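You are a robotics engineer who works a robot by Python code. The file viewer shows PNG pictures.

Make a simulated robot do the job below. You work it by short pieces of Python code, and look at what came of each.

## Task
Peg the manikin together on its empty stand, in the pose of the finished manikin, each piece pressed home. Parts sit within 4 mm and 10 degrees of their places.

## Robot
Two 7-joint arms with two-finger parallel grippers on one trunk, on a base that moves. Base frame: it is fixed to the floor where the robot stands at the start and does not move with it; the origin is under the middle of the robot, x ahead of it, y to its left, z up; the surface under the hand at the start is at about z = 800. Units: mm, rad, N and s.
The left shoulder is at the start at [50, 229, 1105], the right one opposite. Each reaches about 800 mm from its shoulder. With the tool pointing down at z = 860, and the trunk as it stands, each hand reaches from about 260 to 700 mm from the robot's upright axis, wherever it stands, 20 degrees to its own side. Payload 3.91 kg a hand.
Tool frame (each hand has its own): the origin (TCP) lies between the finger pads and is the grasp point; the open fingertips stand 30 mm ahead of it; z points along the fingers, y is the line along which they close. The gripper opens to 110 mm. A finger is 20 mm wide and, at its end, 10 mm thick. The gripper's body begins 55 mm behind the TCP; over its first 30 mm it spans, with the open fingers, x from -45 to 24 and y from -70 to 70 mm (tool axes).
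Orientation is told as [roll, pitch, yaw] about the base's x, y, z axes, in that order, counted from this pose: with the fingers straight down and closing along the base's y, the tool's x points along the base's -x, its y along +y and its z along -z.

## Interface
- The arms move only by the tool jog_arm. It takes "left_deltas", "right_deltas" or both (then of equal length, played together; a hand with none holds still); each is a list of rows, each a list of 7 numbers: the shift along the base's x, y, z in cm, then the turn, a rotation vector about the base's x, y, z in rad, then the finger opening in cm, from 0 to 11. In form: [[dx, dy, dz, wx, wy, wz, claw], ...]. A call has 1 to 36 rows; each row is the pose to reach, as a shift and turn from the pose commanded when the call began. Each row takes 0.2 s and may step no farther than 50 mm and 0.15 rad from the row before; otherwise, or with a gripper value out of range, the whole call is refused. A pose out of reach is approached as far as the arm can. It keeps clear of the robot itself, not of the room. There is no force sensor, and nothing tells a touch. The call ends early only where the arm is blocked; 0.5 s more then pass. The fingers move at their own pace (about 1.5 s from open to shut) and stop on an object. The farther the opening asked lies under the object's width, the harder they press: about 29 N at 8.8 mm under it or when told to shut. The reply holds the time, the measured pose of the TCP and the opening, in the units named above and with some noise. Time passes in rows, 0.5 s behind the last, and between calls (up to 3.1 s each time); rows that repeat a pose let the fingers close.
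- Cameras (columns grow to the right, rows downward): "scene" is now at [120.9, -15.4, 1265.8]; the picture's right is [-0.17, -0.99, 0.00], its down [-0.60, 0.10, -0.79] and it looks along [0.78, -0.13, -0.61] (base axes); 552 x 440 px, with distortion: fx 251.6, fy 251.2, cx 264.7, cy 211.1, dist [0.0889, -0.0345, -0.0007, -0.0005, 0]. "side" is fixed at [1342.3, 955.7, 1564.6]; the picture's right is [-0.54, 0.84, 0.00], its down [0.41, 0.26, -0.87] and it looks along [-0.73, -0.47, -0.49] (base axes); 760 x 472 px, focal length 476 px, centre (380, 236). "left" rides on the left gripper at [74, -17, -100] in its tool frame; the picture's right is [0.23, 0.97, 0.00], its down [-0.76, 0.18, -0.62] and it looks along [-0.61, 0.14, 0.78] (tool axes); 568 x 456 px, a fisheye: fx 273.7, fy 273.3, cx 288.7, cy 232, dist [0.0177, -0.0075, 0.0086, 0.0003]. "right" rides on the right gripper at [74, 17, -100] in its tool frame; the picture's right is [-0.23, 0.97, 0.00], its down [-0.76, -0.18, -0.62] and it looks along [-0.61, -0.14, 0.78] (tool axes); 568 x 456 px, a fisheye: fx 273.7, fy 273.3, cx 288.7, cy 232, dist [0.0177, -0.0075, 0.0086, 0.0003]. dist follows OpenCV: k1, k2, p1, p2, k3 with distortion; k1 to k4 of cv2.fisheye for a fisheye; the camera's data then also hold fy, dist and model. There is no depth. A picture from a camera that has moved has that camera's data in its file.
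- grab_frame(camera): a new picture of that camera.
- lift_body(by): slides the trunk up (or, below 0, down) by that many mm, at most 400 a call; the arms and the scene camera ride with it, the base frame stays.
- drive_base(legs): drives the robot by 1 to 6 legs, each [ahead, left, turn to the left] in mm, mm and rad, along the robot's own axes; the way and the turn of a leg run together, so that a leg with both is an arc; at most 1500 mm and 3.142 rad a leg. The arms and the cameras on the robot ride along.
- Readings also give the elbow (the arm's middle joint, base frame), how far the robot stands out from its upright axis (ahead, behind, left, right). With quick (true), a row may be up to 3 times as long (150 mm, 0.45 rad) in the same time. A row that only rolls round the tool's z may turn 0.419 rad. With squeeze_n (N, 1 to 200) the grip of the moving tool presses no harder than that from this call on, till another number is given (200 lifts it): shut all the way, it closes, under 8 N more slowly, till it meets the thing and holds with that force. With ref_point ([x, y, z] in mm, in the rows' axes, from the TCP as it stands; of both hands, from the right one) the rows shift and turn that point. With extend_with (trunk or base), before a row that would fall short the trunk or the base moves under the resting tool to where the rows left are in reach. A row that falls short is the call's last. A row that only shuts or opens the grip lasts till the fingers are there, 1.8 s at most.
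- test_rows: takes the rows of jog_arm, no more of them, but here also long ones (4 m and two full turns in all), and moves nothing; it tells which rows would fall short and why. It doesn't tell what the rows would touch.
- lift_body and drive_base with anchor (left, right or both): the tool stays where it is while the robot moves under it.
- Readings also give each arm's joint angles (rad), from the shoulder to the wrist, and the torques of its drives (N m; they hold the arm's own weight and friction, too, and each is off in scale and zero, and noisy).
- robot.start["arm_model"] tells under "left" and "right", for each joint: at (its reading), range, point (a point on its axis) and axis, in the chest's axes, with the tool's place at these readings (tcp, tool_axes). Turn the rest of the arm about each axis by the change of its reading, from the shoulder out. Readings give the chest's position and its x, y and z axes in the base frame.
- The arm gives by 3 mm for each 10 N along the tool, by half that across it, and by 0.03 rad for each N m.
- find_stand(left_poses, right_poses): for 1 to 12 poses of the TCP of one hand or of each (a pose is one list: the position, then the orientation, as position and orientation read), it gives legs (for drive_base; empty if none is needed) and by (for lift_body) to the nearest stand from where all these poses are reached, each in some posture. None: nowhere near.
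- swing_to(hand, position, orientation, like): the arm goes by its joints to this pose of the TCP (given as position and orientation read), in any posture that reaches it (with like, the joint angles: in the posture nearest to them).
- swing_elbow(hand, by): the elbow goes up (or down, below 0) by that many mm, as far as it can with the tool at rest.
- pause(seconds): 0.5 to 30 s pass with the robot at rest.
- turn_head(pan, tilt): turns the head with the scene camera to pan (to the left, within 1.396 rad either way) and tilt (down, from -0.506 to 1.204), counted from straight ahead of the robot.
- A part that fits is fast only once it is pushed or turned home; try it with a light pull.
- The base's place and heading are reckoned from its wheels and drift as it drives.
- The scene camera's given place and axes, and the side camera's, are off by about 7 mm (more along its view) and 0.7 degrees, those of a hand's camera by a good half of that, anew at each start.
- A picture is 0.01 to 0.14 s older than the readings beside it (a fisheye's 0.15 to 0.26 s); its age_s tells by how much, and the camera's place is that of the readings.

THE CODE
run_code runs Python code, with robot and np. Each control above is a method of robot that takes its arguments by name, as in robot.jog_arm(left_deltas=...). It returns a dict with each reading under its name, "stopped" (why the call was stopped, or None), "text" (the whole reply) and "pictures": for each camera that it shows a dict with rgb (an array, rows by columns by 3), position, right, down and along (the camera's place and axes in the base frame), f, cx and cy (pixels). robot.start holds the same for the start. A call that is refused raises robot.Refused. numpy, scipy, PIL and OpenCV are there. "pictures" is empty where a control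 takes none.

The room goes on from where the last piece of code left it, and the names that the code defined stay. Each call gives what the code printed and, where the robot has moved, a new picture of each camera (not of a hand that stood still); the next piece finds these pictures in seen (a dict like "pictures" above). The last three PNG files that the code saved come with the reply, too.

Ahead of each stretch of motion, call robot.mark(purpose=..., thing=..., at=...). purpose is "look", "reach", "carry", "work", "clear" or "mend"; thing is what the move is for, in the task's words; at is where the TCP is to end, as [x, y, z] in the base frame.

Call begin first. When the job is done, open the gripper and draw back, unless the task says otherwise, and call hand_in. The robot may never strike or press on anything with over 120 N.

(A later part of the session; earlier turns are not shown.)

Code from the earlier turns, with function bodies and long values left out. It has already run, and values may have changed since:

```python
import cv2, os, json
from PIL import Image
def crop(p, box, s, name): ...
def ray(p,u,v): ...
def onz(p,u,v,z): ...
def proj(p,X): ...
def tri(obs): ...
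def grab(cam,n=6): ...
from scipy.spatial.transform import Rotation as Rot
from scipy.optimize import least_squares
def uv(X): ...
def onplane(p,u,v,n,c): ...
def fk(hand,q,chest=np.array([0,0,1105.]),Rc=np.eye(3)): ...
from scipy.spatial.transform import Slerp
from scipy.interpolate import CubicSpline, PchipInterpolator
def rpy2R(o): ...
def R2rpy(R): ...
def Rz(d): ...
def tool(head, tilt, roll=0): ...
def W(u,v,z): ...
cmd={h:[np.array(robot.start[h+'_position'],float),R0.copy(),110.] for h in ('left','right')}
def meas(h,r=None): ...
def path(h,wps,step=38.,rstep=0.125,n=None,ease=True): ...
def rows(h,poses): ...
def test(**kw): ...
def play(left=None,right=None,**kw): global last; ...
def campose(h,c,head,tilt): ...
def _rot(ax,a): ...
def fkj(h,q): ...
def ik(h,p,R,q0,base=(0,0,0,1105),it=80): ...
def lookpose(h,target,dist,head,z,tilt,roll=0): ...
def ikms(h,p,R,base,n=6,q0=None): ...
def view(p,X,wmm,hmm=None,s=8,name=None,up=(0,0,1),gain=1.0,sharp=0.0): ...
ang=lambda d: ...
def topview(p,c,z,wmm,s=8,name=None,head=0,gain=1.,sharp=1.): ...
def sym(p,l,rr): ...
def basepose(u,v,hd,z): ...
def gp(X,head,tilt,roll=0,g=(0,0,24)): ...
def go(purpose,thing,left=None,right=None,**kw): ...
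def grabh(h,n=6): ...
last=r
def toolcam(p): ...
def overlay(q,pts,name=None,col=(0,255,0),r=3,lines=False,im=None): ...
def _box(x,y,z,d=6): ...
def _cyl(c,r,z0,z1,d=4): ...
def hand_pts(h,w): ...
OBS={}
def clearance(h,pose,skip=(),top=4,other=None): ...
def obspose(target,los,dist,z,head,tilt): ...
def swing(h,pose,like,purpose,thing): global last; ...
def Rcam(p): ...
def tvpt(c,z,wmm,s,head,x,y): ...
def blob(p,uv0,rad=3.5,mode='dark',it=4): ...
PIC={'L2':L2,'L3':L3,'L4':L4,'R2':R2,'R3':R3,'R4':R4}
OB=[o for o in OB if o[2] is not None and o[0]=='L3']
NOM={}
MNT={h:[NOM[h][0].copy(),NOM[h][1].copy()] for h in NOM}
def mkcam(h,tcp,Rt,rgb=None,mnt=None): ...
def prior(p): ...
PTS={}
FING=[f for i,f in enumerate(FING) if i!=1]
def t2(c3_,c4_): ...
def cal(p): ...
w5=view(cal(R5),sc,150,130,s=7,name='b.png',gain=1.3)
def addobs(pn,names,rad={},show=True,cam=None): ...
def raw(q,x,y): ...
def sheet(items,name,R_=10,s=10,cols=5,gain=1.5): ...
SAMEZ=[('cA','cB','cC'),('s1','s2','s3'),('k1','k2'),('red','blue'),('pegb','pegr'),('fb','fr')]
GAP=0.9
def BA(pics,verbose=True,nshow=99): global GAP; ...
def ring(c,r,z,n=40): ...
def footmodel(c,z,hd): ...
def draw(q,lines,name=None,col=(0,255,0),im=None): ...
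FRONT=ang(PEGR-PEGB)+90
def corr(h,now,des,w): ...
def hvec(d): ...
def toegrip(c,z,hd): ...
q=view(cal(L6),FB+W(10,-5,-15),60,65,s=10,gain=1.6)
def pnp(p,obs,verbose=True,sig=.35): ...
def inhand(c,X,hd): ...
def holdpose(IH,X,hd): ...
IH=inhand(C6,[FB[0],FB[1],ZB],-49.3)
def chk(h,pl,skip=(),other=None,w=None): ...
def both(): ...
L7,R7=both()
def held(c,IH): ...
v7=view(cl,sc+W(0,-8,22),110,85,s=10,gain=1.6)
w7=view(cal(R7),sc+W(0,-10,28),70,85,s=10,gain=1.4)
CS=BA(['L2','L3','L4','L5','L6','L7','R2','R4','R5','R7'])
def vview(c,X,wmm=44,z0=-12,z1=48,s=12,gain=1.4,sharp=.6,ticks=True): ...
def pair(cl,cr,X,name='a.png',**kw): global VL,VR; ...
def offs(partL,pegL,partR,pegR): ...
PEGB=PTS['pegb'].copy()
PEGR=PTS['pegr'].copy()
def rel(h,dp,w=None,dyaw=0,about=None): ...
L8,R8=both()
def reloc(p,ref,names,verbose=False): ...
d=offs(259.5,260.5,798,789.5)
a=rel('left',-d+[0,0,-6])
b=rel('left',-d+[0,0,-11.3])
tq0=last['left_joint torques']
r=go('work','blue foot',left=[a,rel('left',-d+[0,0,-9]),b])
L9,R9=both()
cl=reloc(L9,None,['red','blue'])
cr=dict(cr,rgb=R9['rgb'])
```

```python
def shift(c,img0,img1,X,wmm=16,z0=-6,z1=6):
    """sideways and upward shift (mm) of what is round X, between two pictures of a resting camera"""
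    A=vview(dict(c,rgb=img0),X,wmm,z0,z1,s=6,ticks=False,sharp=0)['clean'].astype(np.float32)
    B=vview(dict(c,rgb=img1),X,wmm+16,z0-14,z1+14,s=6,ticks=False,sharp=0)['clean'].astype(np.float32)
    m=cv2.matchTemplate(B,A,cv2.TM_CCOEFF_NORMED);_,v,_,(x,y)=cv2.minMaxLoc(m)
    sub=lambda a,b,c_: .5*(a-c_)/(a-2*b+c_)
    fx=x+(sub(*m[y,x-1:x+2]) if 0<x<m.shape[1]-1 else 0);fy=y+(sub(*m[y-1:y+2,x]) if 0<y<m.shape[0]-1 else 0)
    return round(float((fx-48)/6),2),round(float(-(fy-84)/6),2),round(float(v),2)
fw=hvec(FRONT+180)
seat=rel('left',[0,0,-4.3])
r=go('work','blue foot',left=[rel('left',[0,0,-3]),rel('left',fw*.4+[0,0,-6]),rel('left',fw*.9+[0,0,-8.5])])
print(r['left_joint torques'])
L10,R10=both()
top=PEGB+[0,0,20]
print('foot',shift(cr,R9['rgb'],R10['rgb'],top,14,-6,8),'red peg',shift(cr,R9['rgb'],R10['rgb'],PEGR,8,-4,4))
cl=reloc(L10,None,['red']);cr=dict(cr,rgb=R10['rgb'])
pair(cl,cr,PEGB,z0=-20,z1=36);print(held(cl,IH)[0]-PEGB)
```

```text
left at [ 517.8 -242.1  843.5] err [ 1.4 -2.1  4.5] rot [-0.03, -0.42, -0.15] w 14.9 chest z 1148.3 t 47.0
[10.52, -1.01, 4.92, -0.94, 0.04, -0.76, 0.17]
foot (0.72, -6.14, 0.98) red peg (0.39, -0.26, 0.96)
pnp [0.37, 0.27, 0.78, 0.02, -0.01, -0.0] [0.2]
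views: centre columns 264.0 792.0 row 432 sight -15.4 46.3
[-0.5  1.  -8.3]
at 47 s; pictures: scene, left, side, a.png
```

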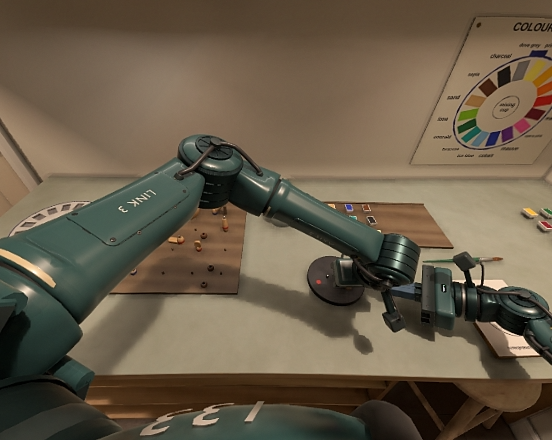

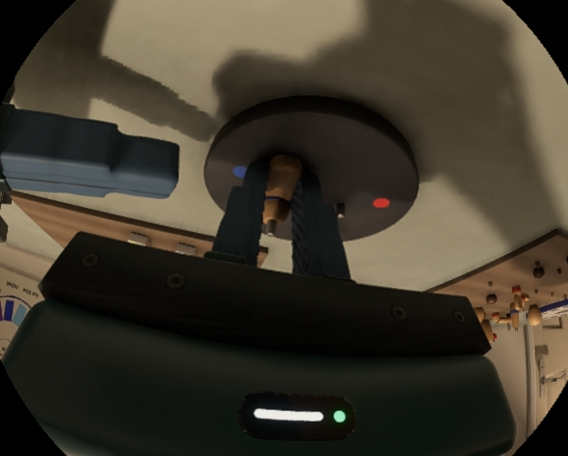

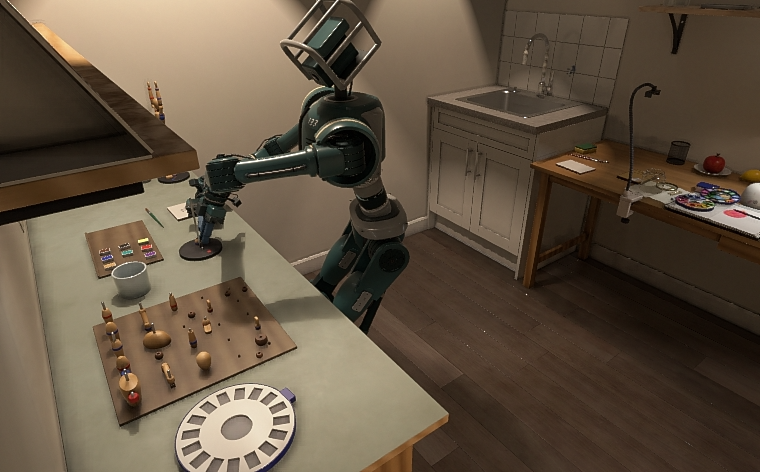

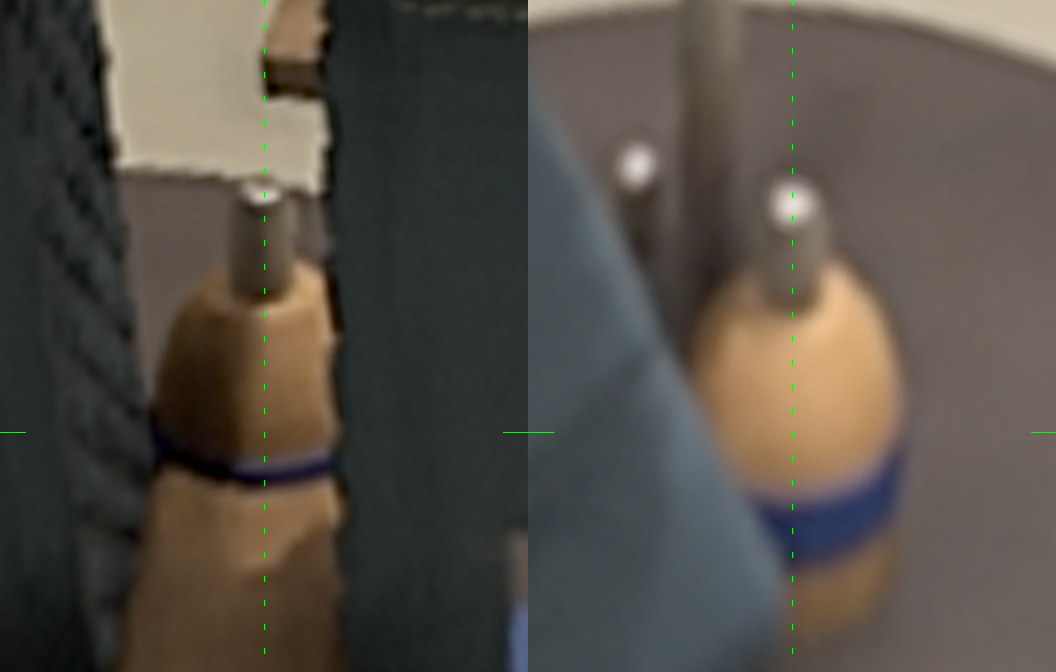

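```python
r=go('work','blue foot',left=[rel('left',fw*.5+[0,0,-2.8])])
print(r['left_joint torques'])
R11=grabh('right',4)
print('foot',shift(cr,R10['rgb'],R11['rgb'],top-[0,0,6],14,-6,8),'red peg',shift(cr,R10['rgb'],R11['rgb'],PEGR,8,-4,4))
r=go('work','blue foot',left=[rel('left',-fw*1.0+[0,0,4]),rel('left',-fw*1.7+[0,0,7.4])])
print(r['left_joint torques'])
L12,R12=both()
print('foot',shift(cr,R11['rgb'],R12['rgb'],top-[0,0,6],14,-6,8),'red peg',shift(cr,R11['rgb'],R12['rgb'],PEGR,8,-4,4))
cl=reloc(L12,None,['red']);cr=dict(cr,rgb=R12['rgb'])
pair(cl,cr,PEGB,z0=-20,z1=36);print(held(cl,IH))
```

```text
left at [ 517.7 -242.1  843.4] err [ 0.9 -2.   7.2] rot [-0.11, -0.51, -0.06] w 14.9 chest z 1147.8 t 47.4
[8.29, -1.43, 3.22, -1.15, 0.13, -0.95, 0.16]
foot (0.24, -0.32, 0.99) red peg (0.0, 0.24, 0.99)
left at [ 517.9 -242.1  843.5] err [ 2.6 -2.6 -0.1] rot [-0.11, -0.21, -0.34] w 14.9 chest z 1147.3 t 48.0
[15.03, -0.52, 6.75, -0.13, 0.18, 0.05, 0.1]
foot (-0.33, 0.55, 0.99) red peg (-0.19, 0.44, 0.99)
pnp [0.34, 0.23, 0.69, 0.01, -0.01, -0.0] [0.1]
views: centre columns 264.0 792.0 row 432 sight -15.4 46.3
(array([ 542.3, -250.6,  812.1]), 159.5)
at 48 s; pictures: scene, side, a.png
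```

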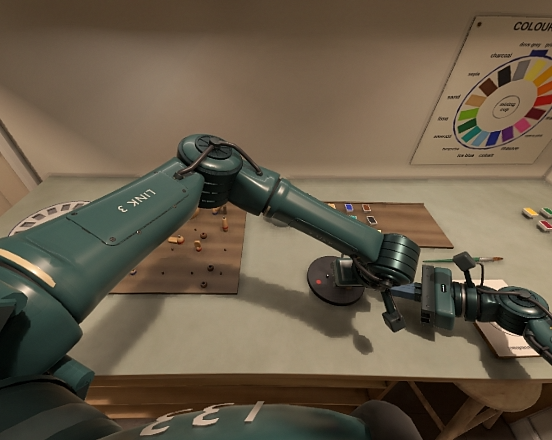

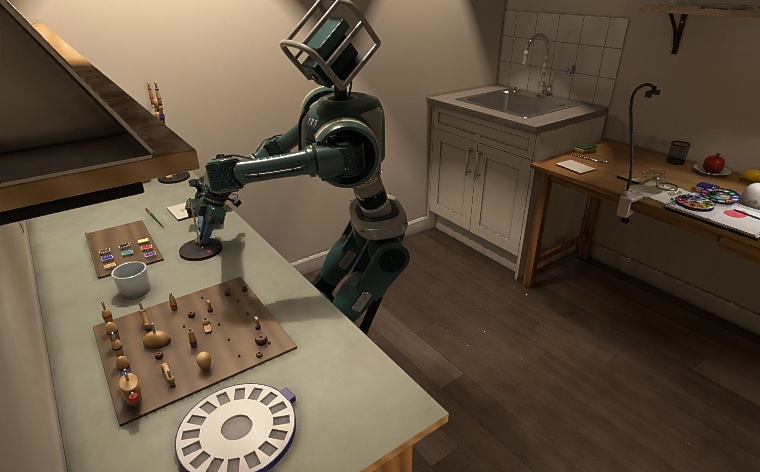

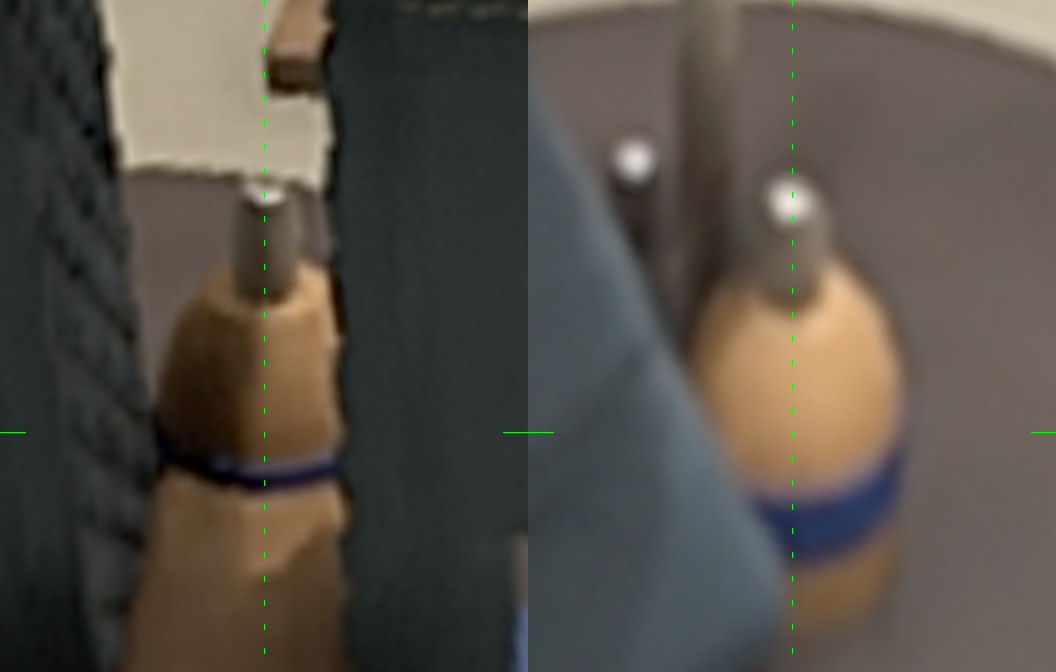

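```python
r=go('clear','blue foot',left=[rel('left',[0,0,0],w=22)])
L13=grabh('left',3);R13=grabh('right',3)
print('foot',shift(cr,R12['rgb'],R13['rgb'],top-[0,0,6],14,-6,8),'red peg',shift(cr,R12['rgb'],R13['rgb'],PEGR,8,-4,4))
print('hand cam',blob(L12,proj(cl,PTS['red'])[0],10,'red'),blob(L13,proj(cl,PTS['red'])[0],10,'red'))
OBS['bfoot']=np.vstack([_cyl(PEGB,9,812,832,3),_cyl(PEGB,2.5,832,841,2),_box((8,34),(-8,8),(812,820),3)@Rz(FRONT).T+[PEGB[0],PEGB[1],0]])
FR=PTS['fr'].copy();ZB=PTS['cA'][2]
ims=[draw(view(CS[n],FR+W(2,14,-18),55,55,s=9,gain=1.4),footmodel(FR,ZB,60)) for n in ('L4','L6')]
Image.fromarray(np.hstack(ims)).save('a.png')
G=toegrip(FR,ZB,60);print(clearance('left',(*G,26),skip=['rfoot']))
c0=cmd['left']
hov=(G[0]+[0,0,36],G[1],28)
pl=path('left',[(c0[0]-fw*22+[0,0,26],c0[1],26),(W(520,80,935),tool(10,22),28),(W(600,270,950),tool(110,15),28),(W(715,385,920),tool(215,22),28),hov])
print(len(pl),chk('left',pl,other=cmd['right']),test(left=pl[:36]))
```

```text
left at [ 516.3 -241.1  845. ] err [ 1.  -1.6  1.4] rot [-0.02, -0.25, -0.4] w 21.8 chest z 1147.6 t 48.6
foot (-0.0, -0.59, 0.99) red peg (0.03, -0.73, 0.98)
hand cam [380.9 203. ] [379.8 203.3]
[(1.8, 'fingers', 'board level'), (5.8, 'fingers', 'bfore'), (16.1, 'body', 'bfore'), (28.0, 'cam', 'head')]
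44 [(10.5, 0, 'fingers', 'bfoot'), (16.9, 43, 'fingers', 'rfoot'), (20.6, 42, 'fingers', 'rfoot'), (28.3, 41, 'fingers', 'rfoot')] left hand would fall short: row 31, 32, 33, 34, 35, 36 (row 31: joint 7 at its end (1 is at the shoulder); short by 4.0 mm and 2.182 rad; another posture of the arm reaches the last pose; with extend_with the robot looks for a place from which the rows are in reach)
at 49 s; pictures: scene, left, side, a.png
```

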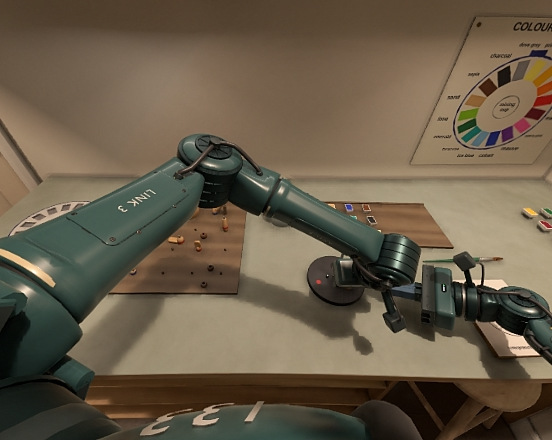

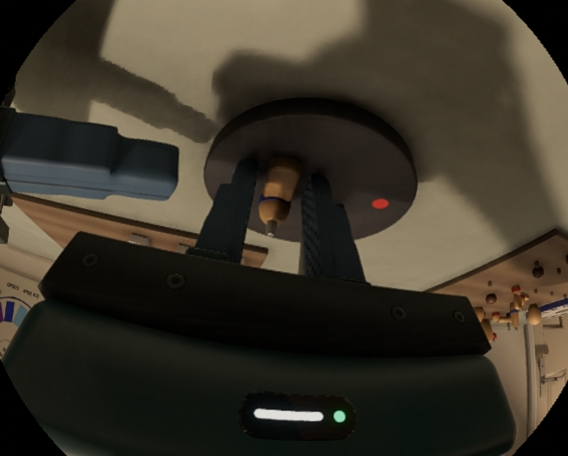

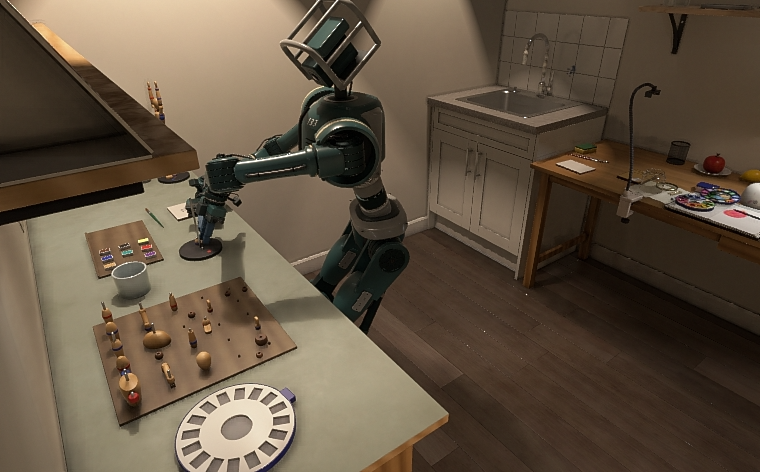

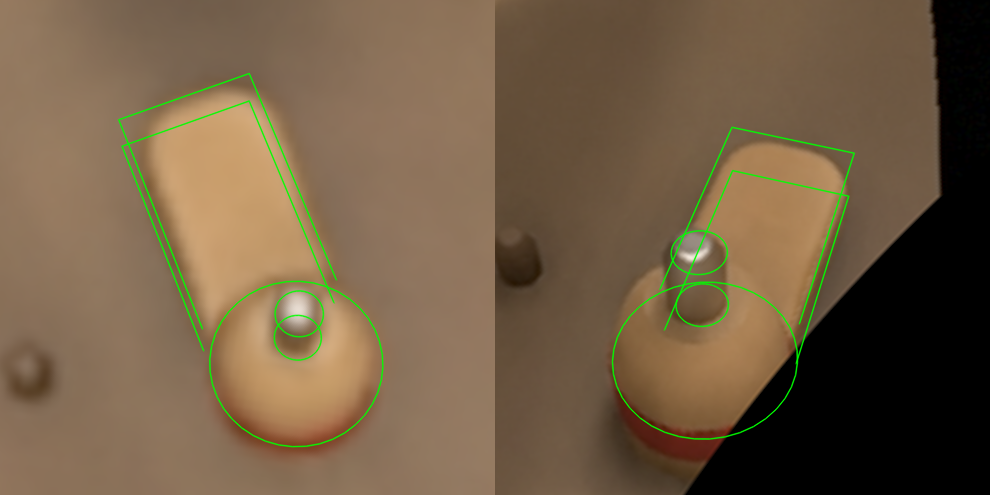

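```python
def rows(h,poses):
    p0,Rr,_=cmd[h];out=[];prev=np.zeros(3)
    for p,R,w in poses:
        rv=Rot.from_matrix(R@Rr.T).as_rotvec();n=np.linalg.norm(rv)
        if n>1e-6:
            alt=rv*(1-2*np.pi/n)
            if np.linalg.norm(alt-prev)<np.linalg.norm(rv-prev): rv=alt
        prev=rv;out.append([*map(float,(p-p0)/10),*map(float,rv),float(np.clip(w/10,0,11))])
    return out
G=toegrip(FR,ZB,58.7);hov=(G[0]+[0,0,30],G[1],28)
pl=path('left',[(c0[0]-fw*22+[0,0,26],tool(-16,25),26),(W(520,80,935),tool(20,18),28),(W(600,270,950),tool(120,12),28),(W(715,385,915),tool(218,20),28),hov],step=45,rstep=.146,ease=False)
print(len(pl),chk('left',pl,other=cmd['right']),test(left=pl[:36]))
if len(pl)<=36:
    r=go('reach','red foot',left=pl);print(r['left_joint angles'])
    L14=grabh('left');PIC['L14']=L14
    q14=view(cal(L14),FR+W(2,14,-15),60,65,s=10,gain=1.5);draw(q14,footmodel(FR,ZB,58.7),'a.png')
```

```text
32 [(12.0, 31, 'fingers', 'rfoot'), (27.5, 0, 'fingers', 'bfoot'), (28.2, 30, 'fingers', 'rfoot'), (32.3, 1, 'fingers', 'rod')] every row is in reach
left at [813.7 111.5 869.8] err [ 1.9 -1.6  0.6] rot [0.13, 0.29, 0.2] w 28.1 chest z 1148.8 t 55.4
[1.379, 1.374, -1.682, 1.438, -1.115, 1.168, 1.735]
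at 55 s; pictures: scene, left, side, a.png
```

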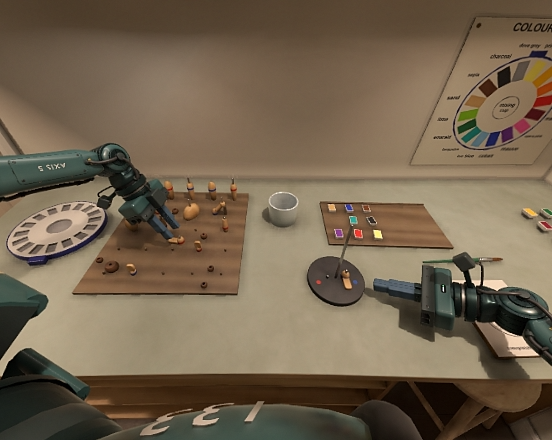

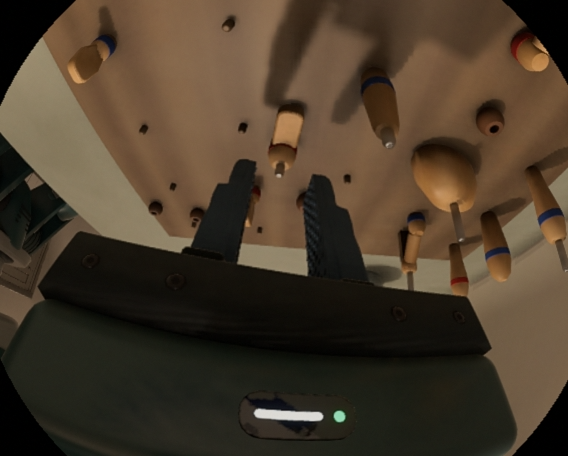

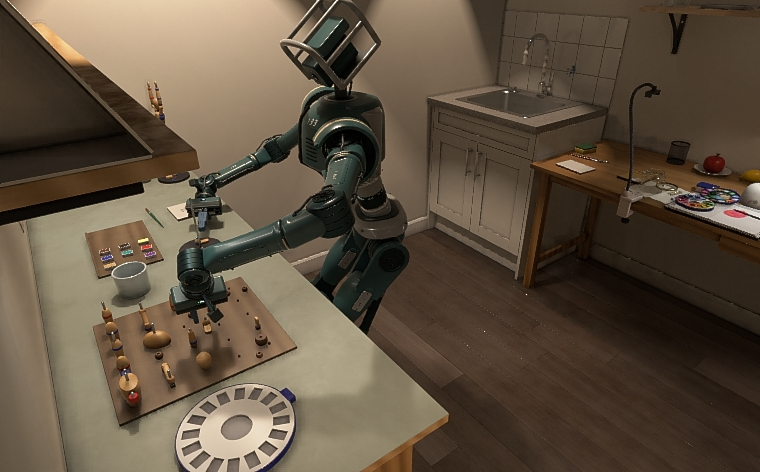

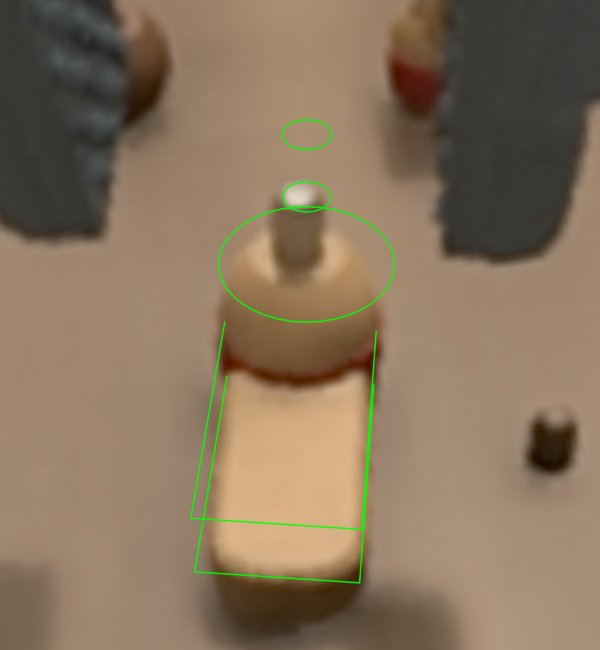

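```python
rr=robot.grab_frame(camera='left');print(rr['taken'],rr['pictures']['left']['position'],L14['position'],seen['left']['position'],rr['pictures']['left']['age_s'])
for p in (L14,seen['left'],rr['pictures']['left']): print(blob(p,(280,173),4,'bright'))
L14b=grabh('left');print(L14b['tcp'])
q14=view(cal(L14b),FR+W(2,14,-15),60,65,s=10,gain=1.5);draw(q14,footmodel(FR,ZB,58.7),'a.png');
```

```text
[853.9 214.6 928.5] [853.9 214.6 928.5] [853.9 214.6 928.5] 0.247
[278.5 175.2]
[278.5 175.2]
[278.4 175.3]
[813.7 111.5 869.8]
at 55 s; pictures: a.png
```

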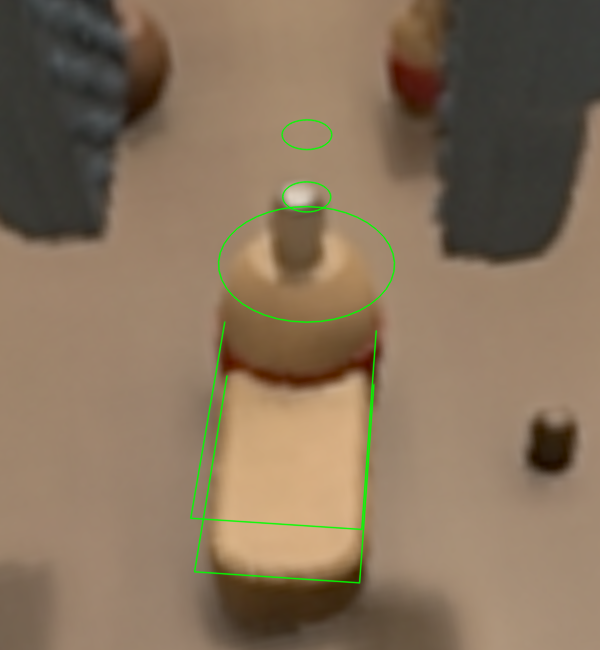

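```python
c=cal(L14b);ob=[]
for k,u0 in (('k2',(493,126)),('s3',(155,211)),('s2',(197,218)),('fr',(278.5,175)),('cA',(168,236))):
    u1=blob(L14b,u0,3) if k[0] in 'ks' else np.array(u0,float)
    print(k,proj(c,PTS[k])[0],u1);ob.append((PTS[k],u1))
t0,R_=prior(L14b)
mk=lambda x: mkcam('left',t0+x[:3],Rot.from_rotvec(x[3:]/100).as_matrix()@R_)
s=least_squares(lambda x:np.r_[(proj(mk(x),[o[0] for o in ob])-[o[1] for o in ob]).ravel(),x/20],np.zeros(6));print(s.x,s.fun)
print('last row',pl[-2][0]-pl[-1][0],Rot.from_matrix(pl[-2][1]@pl[-1][1].T).as_rotvec()*100)
```

```text
k2 [494.6 151.8] [492.9 129.1]
s3 [144.6 214. ] [153.3 212.7]
s2 [187.4 222.5] [195.5 219.5]
fr [274.9 187.7] [278.5 175. ]
cA [159.4 235.5] [168. 236.]
[-1.3 -2.3  9.2  1.4 -1.8 -5.1] [-0.   0.  -0.3 -0.  -0.1  0.   0.1 -0.   0.4 -0.  -0.1 -0.1  0.5  0.1
 -0.1 -0.3]
last row [-1.5 -3.6 21.4] [  2.5  -2.2 -13.9]
at 55 s; pictures: none, as the robot has not moved
```

```python
print({n:p['age_s'] for n,p in PIC.items()})
LOOSE={'L4':6,'L5':6,'L7':3,'L14':25,'R4':2,'R5':3,'L8':1.5,'L9':1.5}
import inspect
def BA(pics,verbose=True,nshow=99):
    global GAP
    obs=[o for o in OB if o[0] in pics]
    cnt={}
    for o in obs: cnt[o[1]]=cnt.get(o[1],0)+1
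    names=[k for k in cnt if cnt[k]>=2];obs=[o for o in obs if o[1] in names]
    pr={n:prior(PIC[n]) for n in pics}
    for k in names:
        if k not in PTS: PTS[k]=tri([(mkcam(PIC[o[0]]['hand'],*pr[o[0]]),*o[2]) for o in obs if o[1]==k])[0]
    by={n:([names.index(o[1]) for o in obs if o[0]==n],np.array([o[2] for o in obs if o[0]==n])) for n in pics}
    gz=[[names.index(k) for k in g if k in names] for g in SAMEZ]
    sg=np.array([np.array([.6,.6,.6,.12,.12,.12])*LOOSE.get(n,1) for n in pics])
    def unpack(x):
        m={h:[NOM[h][0]+x[6*i:6*i+3],NOM[h][1]@Rot.from_rotvec(x[6*i+3:6*i+6]/100).as_matrix()] for i,h in enumerate(('left','right'))}
        cs={n:mkcam(PIC[n]['hand'],pr[n][0]+x[12+6*i:15+6*i],Rot.from_rotvec(x[15+6*i:18+6*i]/100).as_matrix()@pr[n][1],PIC[n]['rgb'],m) for i,n in enumerate(pics)}
        return m,cs,x[12+6*len(pics):-1].reshape(-1,3)
    fx=lambda Xt,g: Xt+np.array([0,np.sign(Xt[1])*g,0])
    def f(x):
        m,cs,X=unpack(x);res=[]
        for n in pics:
            if len(by[n][0]): res.append(((proj(cs[n],X[by[n][0]])-by[n][1])/.35).ravel())
        for h,Xt,u_ in FING: res.append((proj(mkcam(h,np.zeros(3),np.eye(3),None,m),fx(Xt,x[-1]))[0]-u_)/.7)
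        for g in gz:
            if len(g)>1: res.append((X[g,2]-X[g,2].mean())/.15)
        res.append((x[:12].reshape(-1,6)/[4,4,4,.7,.7,.7]).ravel())
        res.append((x[12:12+6*len(pics)].reshape(-1,6)/sg).ravel())
        return np.concatenate(res)
    s=least_squares(f,np.r_[np.zeros(12+6*len(pics)),np.ravel([PTS[k] for k in names]),GAP],loss='soft_l1',f_scale=2.)
    m,cs,X=unpack(s.x);MNT.update(m);GAP=s.x[-1]
    for k,v in zip(names,X): PTS[k]=v
    sd=np.sqrt(np.diag(np.linalg.inv(s.jac.T@s.jac)))
    if verbose:
        print('mount',np.round(s.x[:12],2).tolist(),'sd',np.round(sd[:12],2).tolist(),'gap',round(GAP,2))
        for i,n in list(enumerate(pics))[-nshow:]:
            e=np.linalg.norm(proj(cs[n],X[by[n][0]])-by[n][1],axis=1) if len(by[n][0]) else np.zeros(1)
            print(n,np.round(s.x[12+6*i:18+6*i],1).tolist(),'px',round(e.mean(),2),round(e.max(),2))
    return cs
PIC['L9']=L9
for n in ('L8','L9'): addobs(n,['red','blue'] if n=='L8' else ['red'],show=False)
OB.append(('L8','pegr',blob(L8,proj(cal(L8),PTS['pegr'])[0],3,'bright')));OB.append(('L9','pegr',blob(L9,proj(cal(L9),PTS['pegr'])[0],3,'bright')))
for (X,u1),k in zip(ob,('k2','s3','s2','fr')): OB.append(('L14',k,u1))
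OB.append(('L6','fr',raw(view(CS['L6'],FR+W(2,14,-18),55,55,s=9),692-495,243)))
BAP=['L2','L3','L4','L5','L6','L7','L8','L9','L14','R2','R4','R5','R7']
CS=BA(BAP)
for k in ('red','blue','rodb','pegb','pegr','fb','fr','cA','k1','k2'): print(k,uv(PTS[k]).round(1).tolist(),end='; ')
FR=PTS['fr'].copy();ZB=PTS['cA'][2]
q14=view(CS['L14'],FR+W(2,14,-15),60,65,s=10,gain=1.5);draw(q14,footmodel(FR,ZB,58.7),'a.png');
```

```text
{'L2': 0.219, 'L3': 0.24, 'L4': 0.234, 'R2': 0.183, 'R3': 0.203, 'R4': 0.191, 'L5': 0.227, 'R5': 0.19, 'L6': 0.24, 'L7': 0.248, 'R7': 0.178, 'L8': 0.229, 'R8': 0.193, 'L14': 0.247}
mount [-4.99, 5.01, 0.54, 0.07, 0.52, -0.49, 1.48, -0.23, -1.8, -0.28, -0.82, 0.19] sd [0.47, 0.35, 0.61, 0.19, 0.21, 0.15, 0.94, 0.67, 1.42, 0.23, 0.37, 0.33] gap 1.19
L2 [0.4, -0.3, 0.2, -0.0, -0.1, -0.1] px 0.17 0.34
L3 [-0.3, 0.0, -0.6, 0.0, 0.1, 0.1] px 0.17 0.3
L4 [-0.1, -1.2, -0.1, -0.8, 0.0, -0.3] px 0.18 0.53
L5 [1.2, -0.2, -0.7, -0.5, -0.5, -0.4] px 0.17 0.22
L6 [0.3, 0.1, -0.5, -0.0, -0.0, 0.0] px 0.15 0.39
L7 [-0.6, 0.8, 0.2, -0.2, 0.1, 0.2] px 0.2 0.37
L8 [-0.2, -0.4, 1.0, 0.0, -0.0, -0.0] px 0.23 0.36
L9 [0.7, 0.1, 1.2, 0.0, -0.0, -0.0] px 0.07 0.11
L14 [-0.8, -2.4, 9.2, 1.5, -1.9, -5.4] px 0.04 0.07
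R2 [0.0, -0.1, -0.0, -0.0, 0.0, -0.0] px 0.08 0.1
R4 [-0.3, -0.3, 0.1, 0.0, 0.0, 0.1] px 0.25 0.62
R5 [0.0, -0.9, 0.4, 0.1, 0.0, -0.1] px 0.25 0.54
R7 [-0.6, 0.6, -0.0, 0.0, 0.0, 0.0] px 0.08 0.1
red [585.3, 22.5, 811.7]; blue [586.3, -61.5, 811.6]; rodb [597.4, -19.6, 811.6]; pegb [597.9, -39.8, 819.3]; pegr [597.4, 0.6, 819.3]; fb [603.1, 368.8, 835.0]; fr [712.7, 369.1, 834.9]; cA [560.8, 208.9, 806.1]; k1 [730.8, 311.9, 821.5]; k2 [836.8, 416.1, 821.5];
at 55 s; pictures: a.png
```

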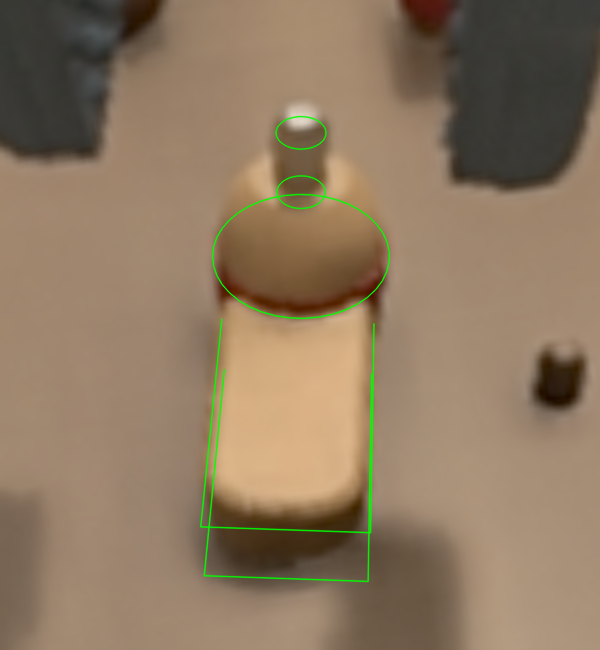

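```python
def path(h,wps,step=42.,rstep=0.135,n=None,ease=True,start=None):
    st=start or cmd[h];pts=[st]+[list(w) for w in wps]
    Ps=np.array([p[0] for p in pts],float);Rs=Rot.from_matrix([p[1] for p in pts]);Ws=np.array([p[2] for p in pts],float)
    d=[max(np.linalg.norm(Ps[i+1]-Ps[i])/step,(Rs[i+1]*Rs[i].inv()).magnitude()/rstep,1e-3) for i in range(len(pts)-1)]
    s=np.r_[0,np.cumsum(d)]
    fp=PchipInterpolator(s,Ps);fr=Slerp(s,Rs)
    N=n or max(1,int(np.ceil(s[-1]+(2.3 if ease else 0))))
    while True:
        w=np.ones(N)
        if ease and N>=5: w[0]=.55;w[-3:]=[.7,.35,.08]
        elif ease and N>=3: w[-2:]=[.5,.1]
        t=np.clip(np.cumsum(w)/w.sum()*s[-1],0,s[-1])
        out=[(fp(x),fr(x).as_matrix(),float(np.interp(x,s,Ws))) for x in t]
        al=[st]+out
        if all(np.linalg.norm(al[i+1][0]-al[i][0])<49 and Rot.from_matrix(al[i+1][1]@al[i][1].T).magnitude()<.148 for i in range(N)): return out
        N+=1
def sync(h,c):
    cmd[h][0]=np.array(c['tcp'] if isinstance(c,dict) else c[0]).copy();cmd[h][1]=(c['Rt'] if isinstance(c,dict) else c[1]).copy()
PEGB=PTS['pegb'].copy();PEGR=PTS['pegr'].copy();ZS=PTS['red'][2];sc=PTS['rodb'].copy()
FRONT=(ang(PEGR-PEGB)+ang(PTS['red']-PTS['blue']))/2+90;fw=hvec(FRONT+180);print(FRONT)
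sync('left',prior(L14b))
G=toegrip(FR,ZB,58.7)
r=go('reach','red foot',left=path('left',[(G[0]+[0,0,10],G[1],25),(G[0],G[1],25)],step=18)+[(G[0],G[1],5)])
L15=grabh('left');PIC['L15']=L15
c=cal(L15);u1=blob(L15,proj(c,FR)[0],4,'bright');print('peg',u1,proj(c,FR))
addobs('L15',['k2']);C=pnp(L15,[(PTS[o[1]],o[2]) for o in OB if o[0]=='L15']+[(FR,u1)])
IH=inhand(C,[FR[0],FR[1],ZB],58.7);print(IH[0])
draw(view(C,FR+W(2,14,-15),50,55,s=9,gain=1.5),footmodel(FR,ZB,58.7),'b.png')
assert 13.5<r['left_width']<16.5 and abs(IH[0][1])<1.5
sync('left',C);OBS.pop('rfoot',None);c0=cmd['left']
H=holdpose(IH,[PEGR[0],PEGR[1],PEGR[2]+13],FRONT);hv=(H[0]-fw*2,H[1],5)
pl=path('left',[(c0[0]+[0,0,40],tool(232,24),5),(W(680,350,930),tool(190,16),5),(W(590,240,945),tool(105,12),5),(W(535,75,925),tool(10,20),5),(hv[0]-fw*16+[0,0,18],tool(-18,25),5),hv],rstep=.146)
print(len(pl),chk('left',pl,other=cmd['right'],w=15))
assert chk('left',pl,other=cmd['right'],w=15)[0][0]>3.5
r=go('carry','red foot',left=pl)
L16,R16=both();PIC['L16']=L16;PIC['R16']=R16
cl=reloc(L16,None,['blue']);cr=cal(R16)
pair(cl,cr,PEGR,z0=-14,z1=50);print(held(cl,IH)[0]-PEGR,held(cl,IH)[1])
```

```text
159.65
left at [810.8 111.6 839. ] err [-1.1 -1.   0.2] rot [0.07, -0.04, -0.34] w 14.7 chest z 1148.8 t 57.2
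peg [270.1 233.4] [[271.8 233.2]]
k2 [-0.7 -1.3]; pnp [0.69, -0.62, -0.06, -0.01, -0.1, -0.06] [0.5 0.5]
[-9.8 -0.2 40.5]
34 [(3.5, 33, 'fingers', 'rod'), (5.8, 32, 'fingers', 'rod'), (16.2, 31, 'fingers', 'rod'), (20.1, 0, 'fingers', 'bfore')]
Traceback (most recent call last):
  File "code44", line 35, in <module>
    assert chk('left',pl,other=cmd['right'],w=15)[0][0]>3.5
           ^^^^^^^^^^^^^^^^^^^^^^^^^^^^^^^^^^^^^^^^^^^^^^^^
AssertionError
at 57 s; pictures: scene, left, side, b.png
```

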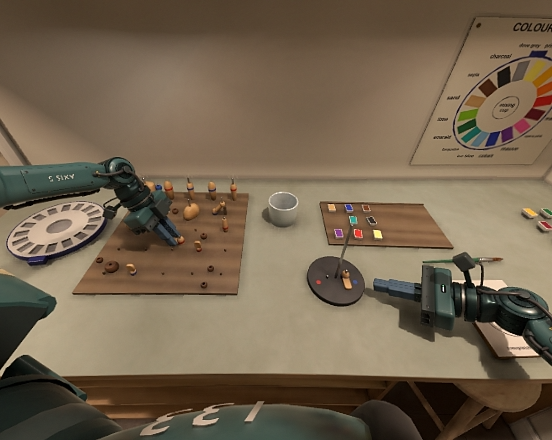

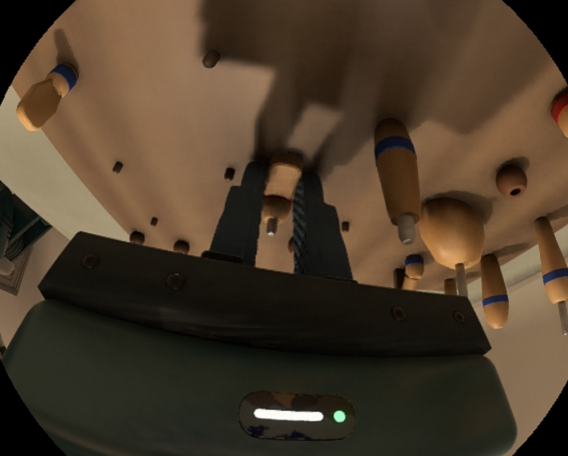

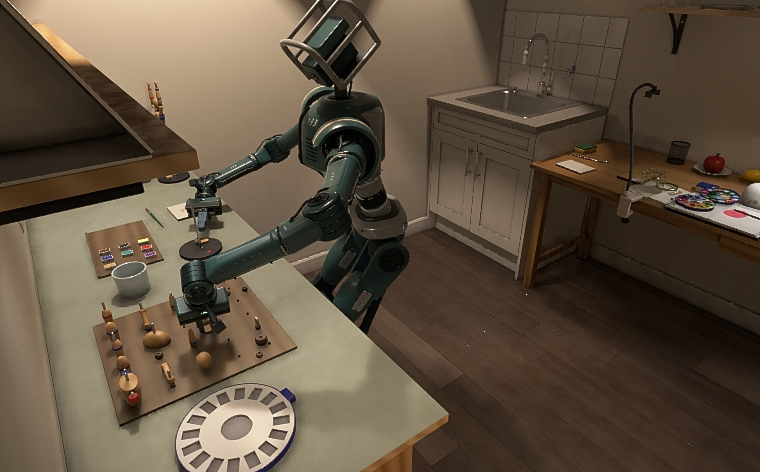

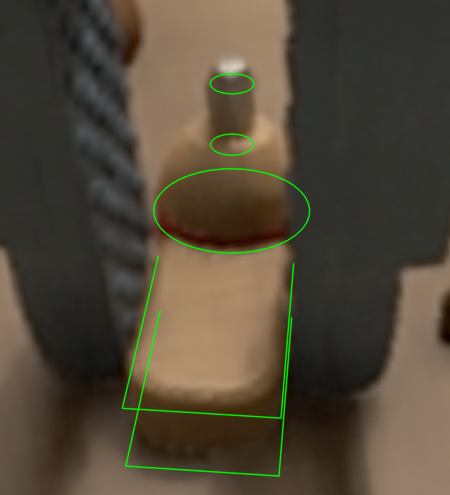

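```python
hv=(H[0]-fw*4,H[1],5)
pl=path('left',[(c0[0]+[0,0,40],tool(232,24),5),(W(680,350,930),tool(190,16),5),(W(590,240,945),tool(105,12),5),(W(535,75,925),tool(10,20),5),(hv[0]-fw*16+[0,0,18],tool(-18,25),5),hv],rstep=.146)
print(len(pl),chk('left',pl,other=cmd['right'],w=15))
r=go('carry','red foot',left=pl)
L16,R16=both();PIC['L16']=L16;PIC['R16']=R16
cl=reloc(L16,None,['red']);cr=cal(R16)
pair(cl,cr,PEGR,z0=-14,z1=50);print(held(cl,IH)[0]-PEGR,held(cl,IH)[1])
```

```text
34 [(5.4, 33, 'fingers', 'rod'), (7.6, 32, 'fingers', 'rod'), (18.2, 31, 'fingers', 'rod'), (20.1, 0, 'fingers', 'bfore')]
left at [ 530.6 -202.3  866. ] err [0.6 0.5 1.1] rot [0.19, -0.35, -0.08] w 14.7 chest z 1148.4 t 64.3
pnp [0.2, 0.13, 0.2, 0.0, -0.01, 0.0] [0.1]
views: centre columns 264.0 792.0 row 600 sight -15.9 50.7
[-2.5  2.2 14.2] 159.6
at 64 s; pictures: scene, left, side, a.png
```

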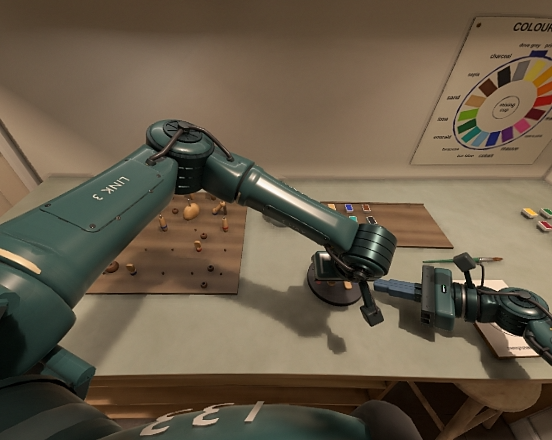

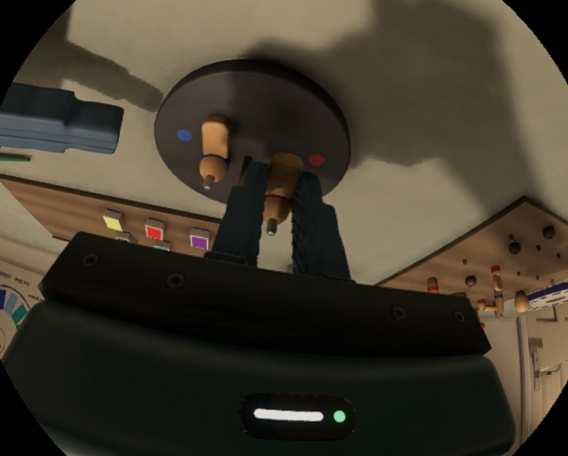

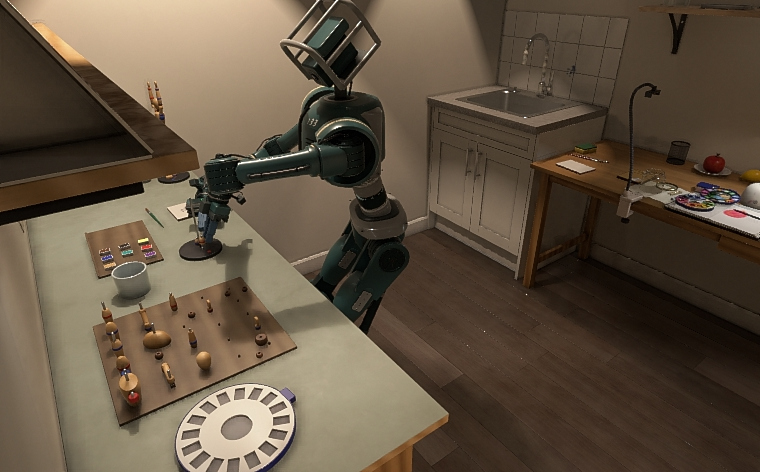

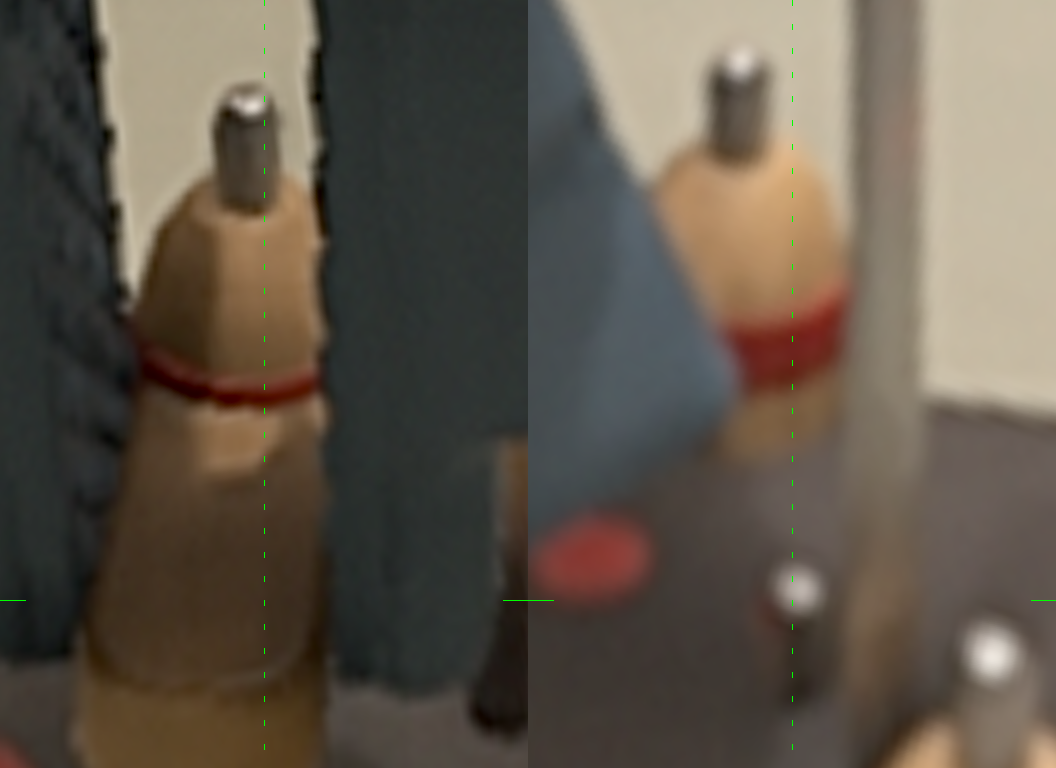

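```python
cl2=reloc(L16,None,['red','blue'])
pl_=proj(VL,cl['position']+200*ray(cl,*proj(cl2,PEGR)[0])[1])[0];print('peg in left view',pl_)
d=offs(247,pl_[0],738.5,797);print(d)
def vcomp(R,F):
    """hand travel that gives a downward force F (N)"""
    z=R[:,2];f=np.array([0,0,-F]);return .3*(f@z)*z+.15*(f-(f@z)*z)
def zerr(): return (meas('left')[0]-cmd['left'][0])
def enter(thing,d,drop,engage=3.5,dyaw=0,about=None):
    """drop: height of the part's underside over the peg's tip"""
    e0=zerr();f=lambda z: rel('left',-d+[0,0,-z],dyaw=dyaw,about=about)
    pl=[]
    if drop>9: pl+=[rel('left',-d*.6+[0,0,-(drop-3)*.55],dyaw=dyaw*.6,about=about)]
    pl+=[f(max(drop-3,0)),f(drop-.5),f(drop+engage*.6),f(drop+engage)]
    r=go('work',thing,left=pl);e=zerr()-e0;print(' entry lag',e,r['left_joint torques']);return e
def press(thing,rest,F=20,pull=6,track=None,ref=None):
    """rest: travel left to the seat"""
    global RP,RQ
    R=cmd['left'][1];e0=zerr();z0=meas('left')[0][2];p0=cmd['left'][0].copy()
    n=max(1,int(np.ceil(rest/5)))
    pl=[rel('left',[0,0,-rest*(i+1)/n]) for i in range(n)]+[rel('left',vcomp(R,F*k)+[0,0,-rest]) for k in (.5,1)]
    r=go('work',thing,left=pl);e=zerr()-e0;k=vcomp(R,1)
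    Fm=e[2]/-k[2];print(' pressed: went down',round(z0-meas('left')[0][2],1),'of',rest,'force about',round(Fm),r['left_joint torques'])
    RP=grabh('right',4);zp=meas('left')[0][2]
    return Fm
def pull(thing,Fm,F=6,track=None,ref=None,box=(14,-6,8)):
    global RQ
    R=cmd['left'][1];zp=meas('left')[0][2];k=vcomp(R,1)
    r=go('work',thing,left=[rel('left',-k*Fm*.75),rel('left',-k*(Fm+F))]);RQ=grabh('right',4);c=cal(RP)
    up=meas('left')[0][2]-zp;print(' pull: hand rose',round(up,1),r['left_joint torques'])
    if track is not None:
        a=shift(c,RP['rgb'],RQ['rgb'],track,*box);b=shift(c,RP['rgb'],RQ['rgb'],ref,*box);print(' part',a,'reference',b,'-> rose',round(a[1]-b[1],2));return a[1]-b[1]
    return up
drop=held(cl2,IH)[0][2]-(PEGR[2]+.6)
e=enter('red foot',d,drop)
if e[2]<1.5:
    Fm=press('red foot',PEGR[2]+.6-3.5-ZS)
    up=pull('red foot',Fm,track=PEGR+[0,0,15],ref=PEGB+[0,0,15])
L17,R17=both();cl=reloc(L17,None,['blue']);pair(cl,cal(R17),PEGR,z0=-16,z1=30);print(held(cl,IH))
```

```text
pnp [-0.49, -0.01, 0.91, -0.02, 0.01, 0.0] [0.4 0.5]
peg in left view [260.  602.4]
[-4.4  2.4  0. ]
left at [ 535.4 -204.9  849. ] err [1.1 0.3 1.9] rot [0.16, -0.27, -0.16] w 14.7 chest z 1148.3 t 65.7
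 entry lag [ 0.4 -0.2  0.8] [14.05, 0.92, 5.97, -1.46, -0.51, 0.39, 0.05]
left at [ 533.7 -205.3  843.1] err [-1.7  0.3  6.2] rot [-0.01, -0.15, 0.03] w 14.7 chest z 1148.5 t 66.6
 pressed: went down 5.9 of 4.681220105714601 force about 16 [11.82, 1.49, 2.49, -2.4, -0.47, 0.28, 0.1]
left at [ 533.8 -205.3  843.1] err [-0.5 -0.1  0.3] rot [-0.01, -0.15, 0.03] w 14.7 chest z 1148.4 t 67.2
 pull: hand rose 0.0 [15.34, 2.3, 5.11, -1.26, -0.48, 0.8, -0.02]
 part (-0.31, 0.44, 0.99) reference (-0.31, 0.52, 0.99) -> rose -0.08
pnp [0.77, 0.46, 0.2, 0.0, -0.01, 0.01] [0.1]
views: centre columns 264.0 792.0 row 360 sight -15.4 50.8
(array([ 558.4, -213.7,  810.6]), 159.6)
at 67 s; pictures: scene, left, side, a.png
```

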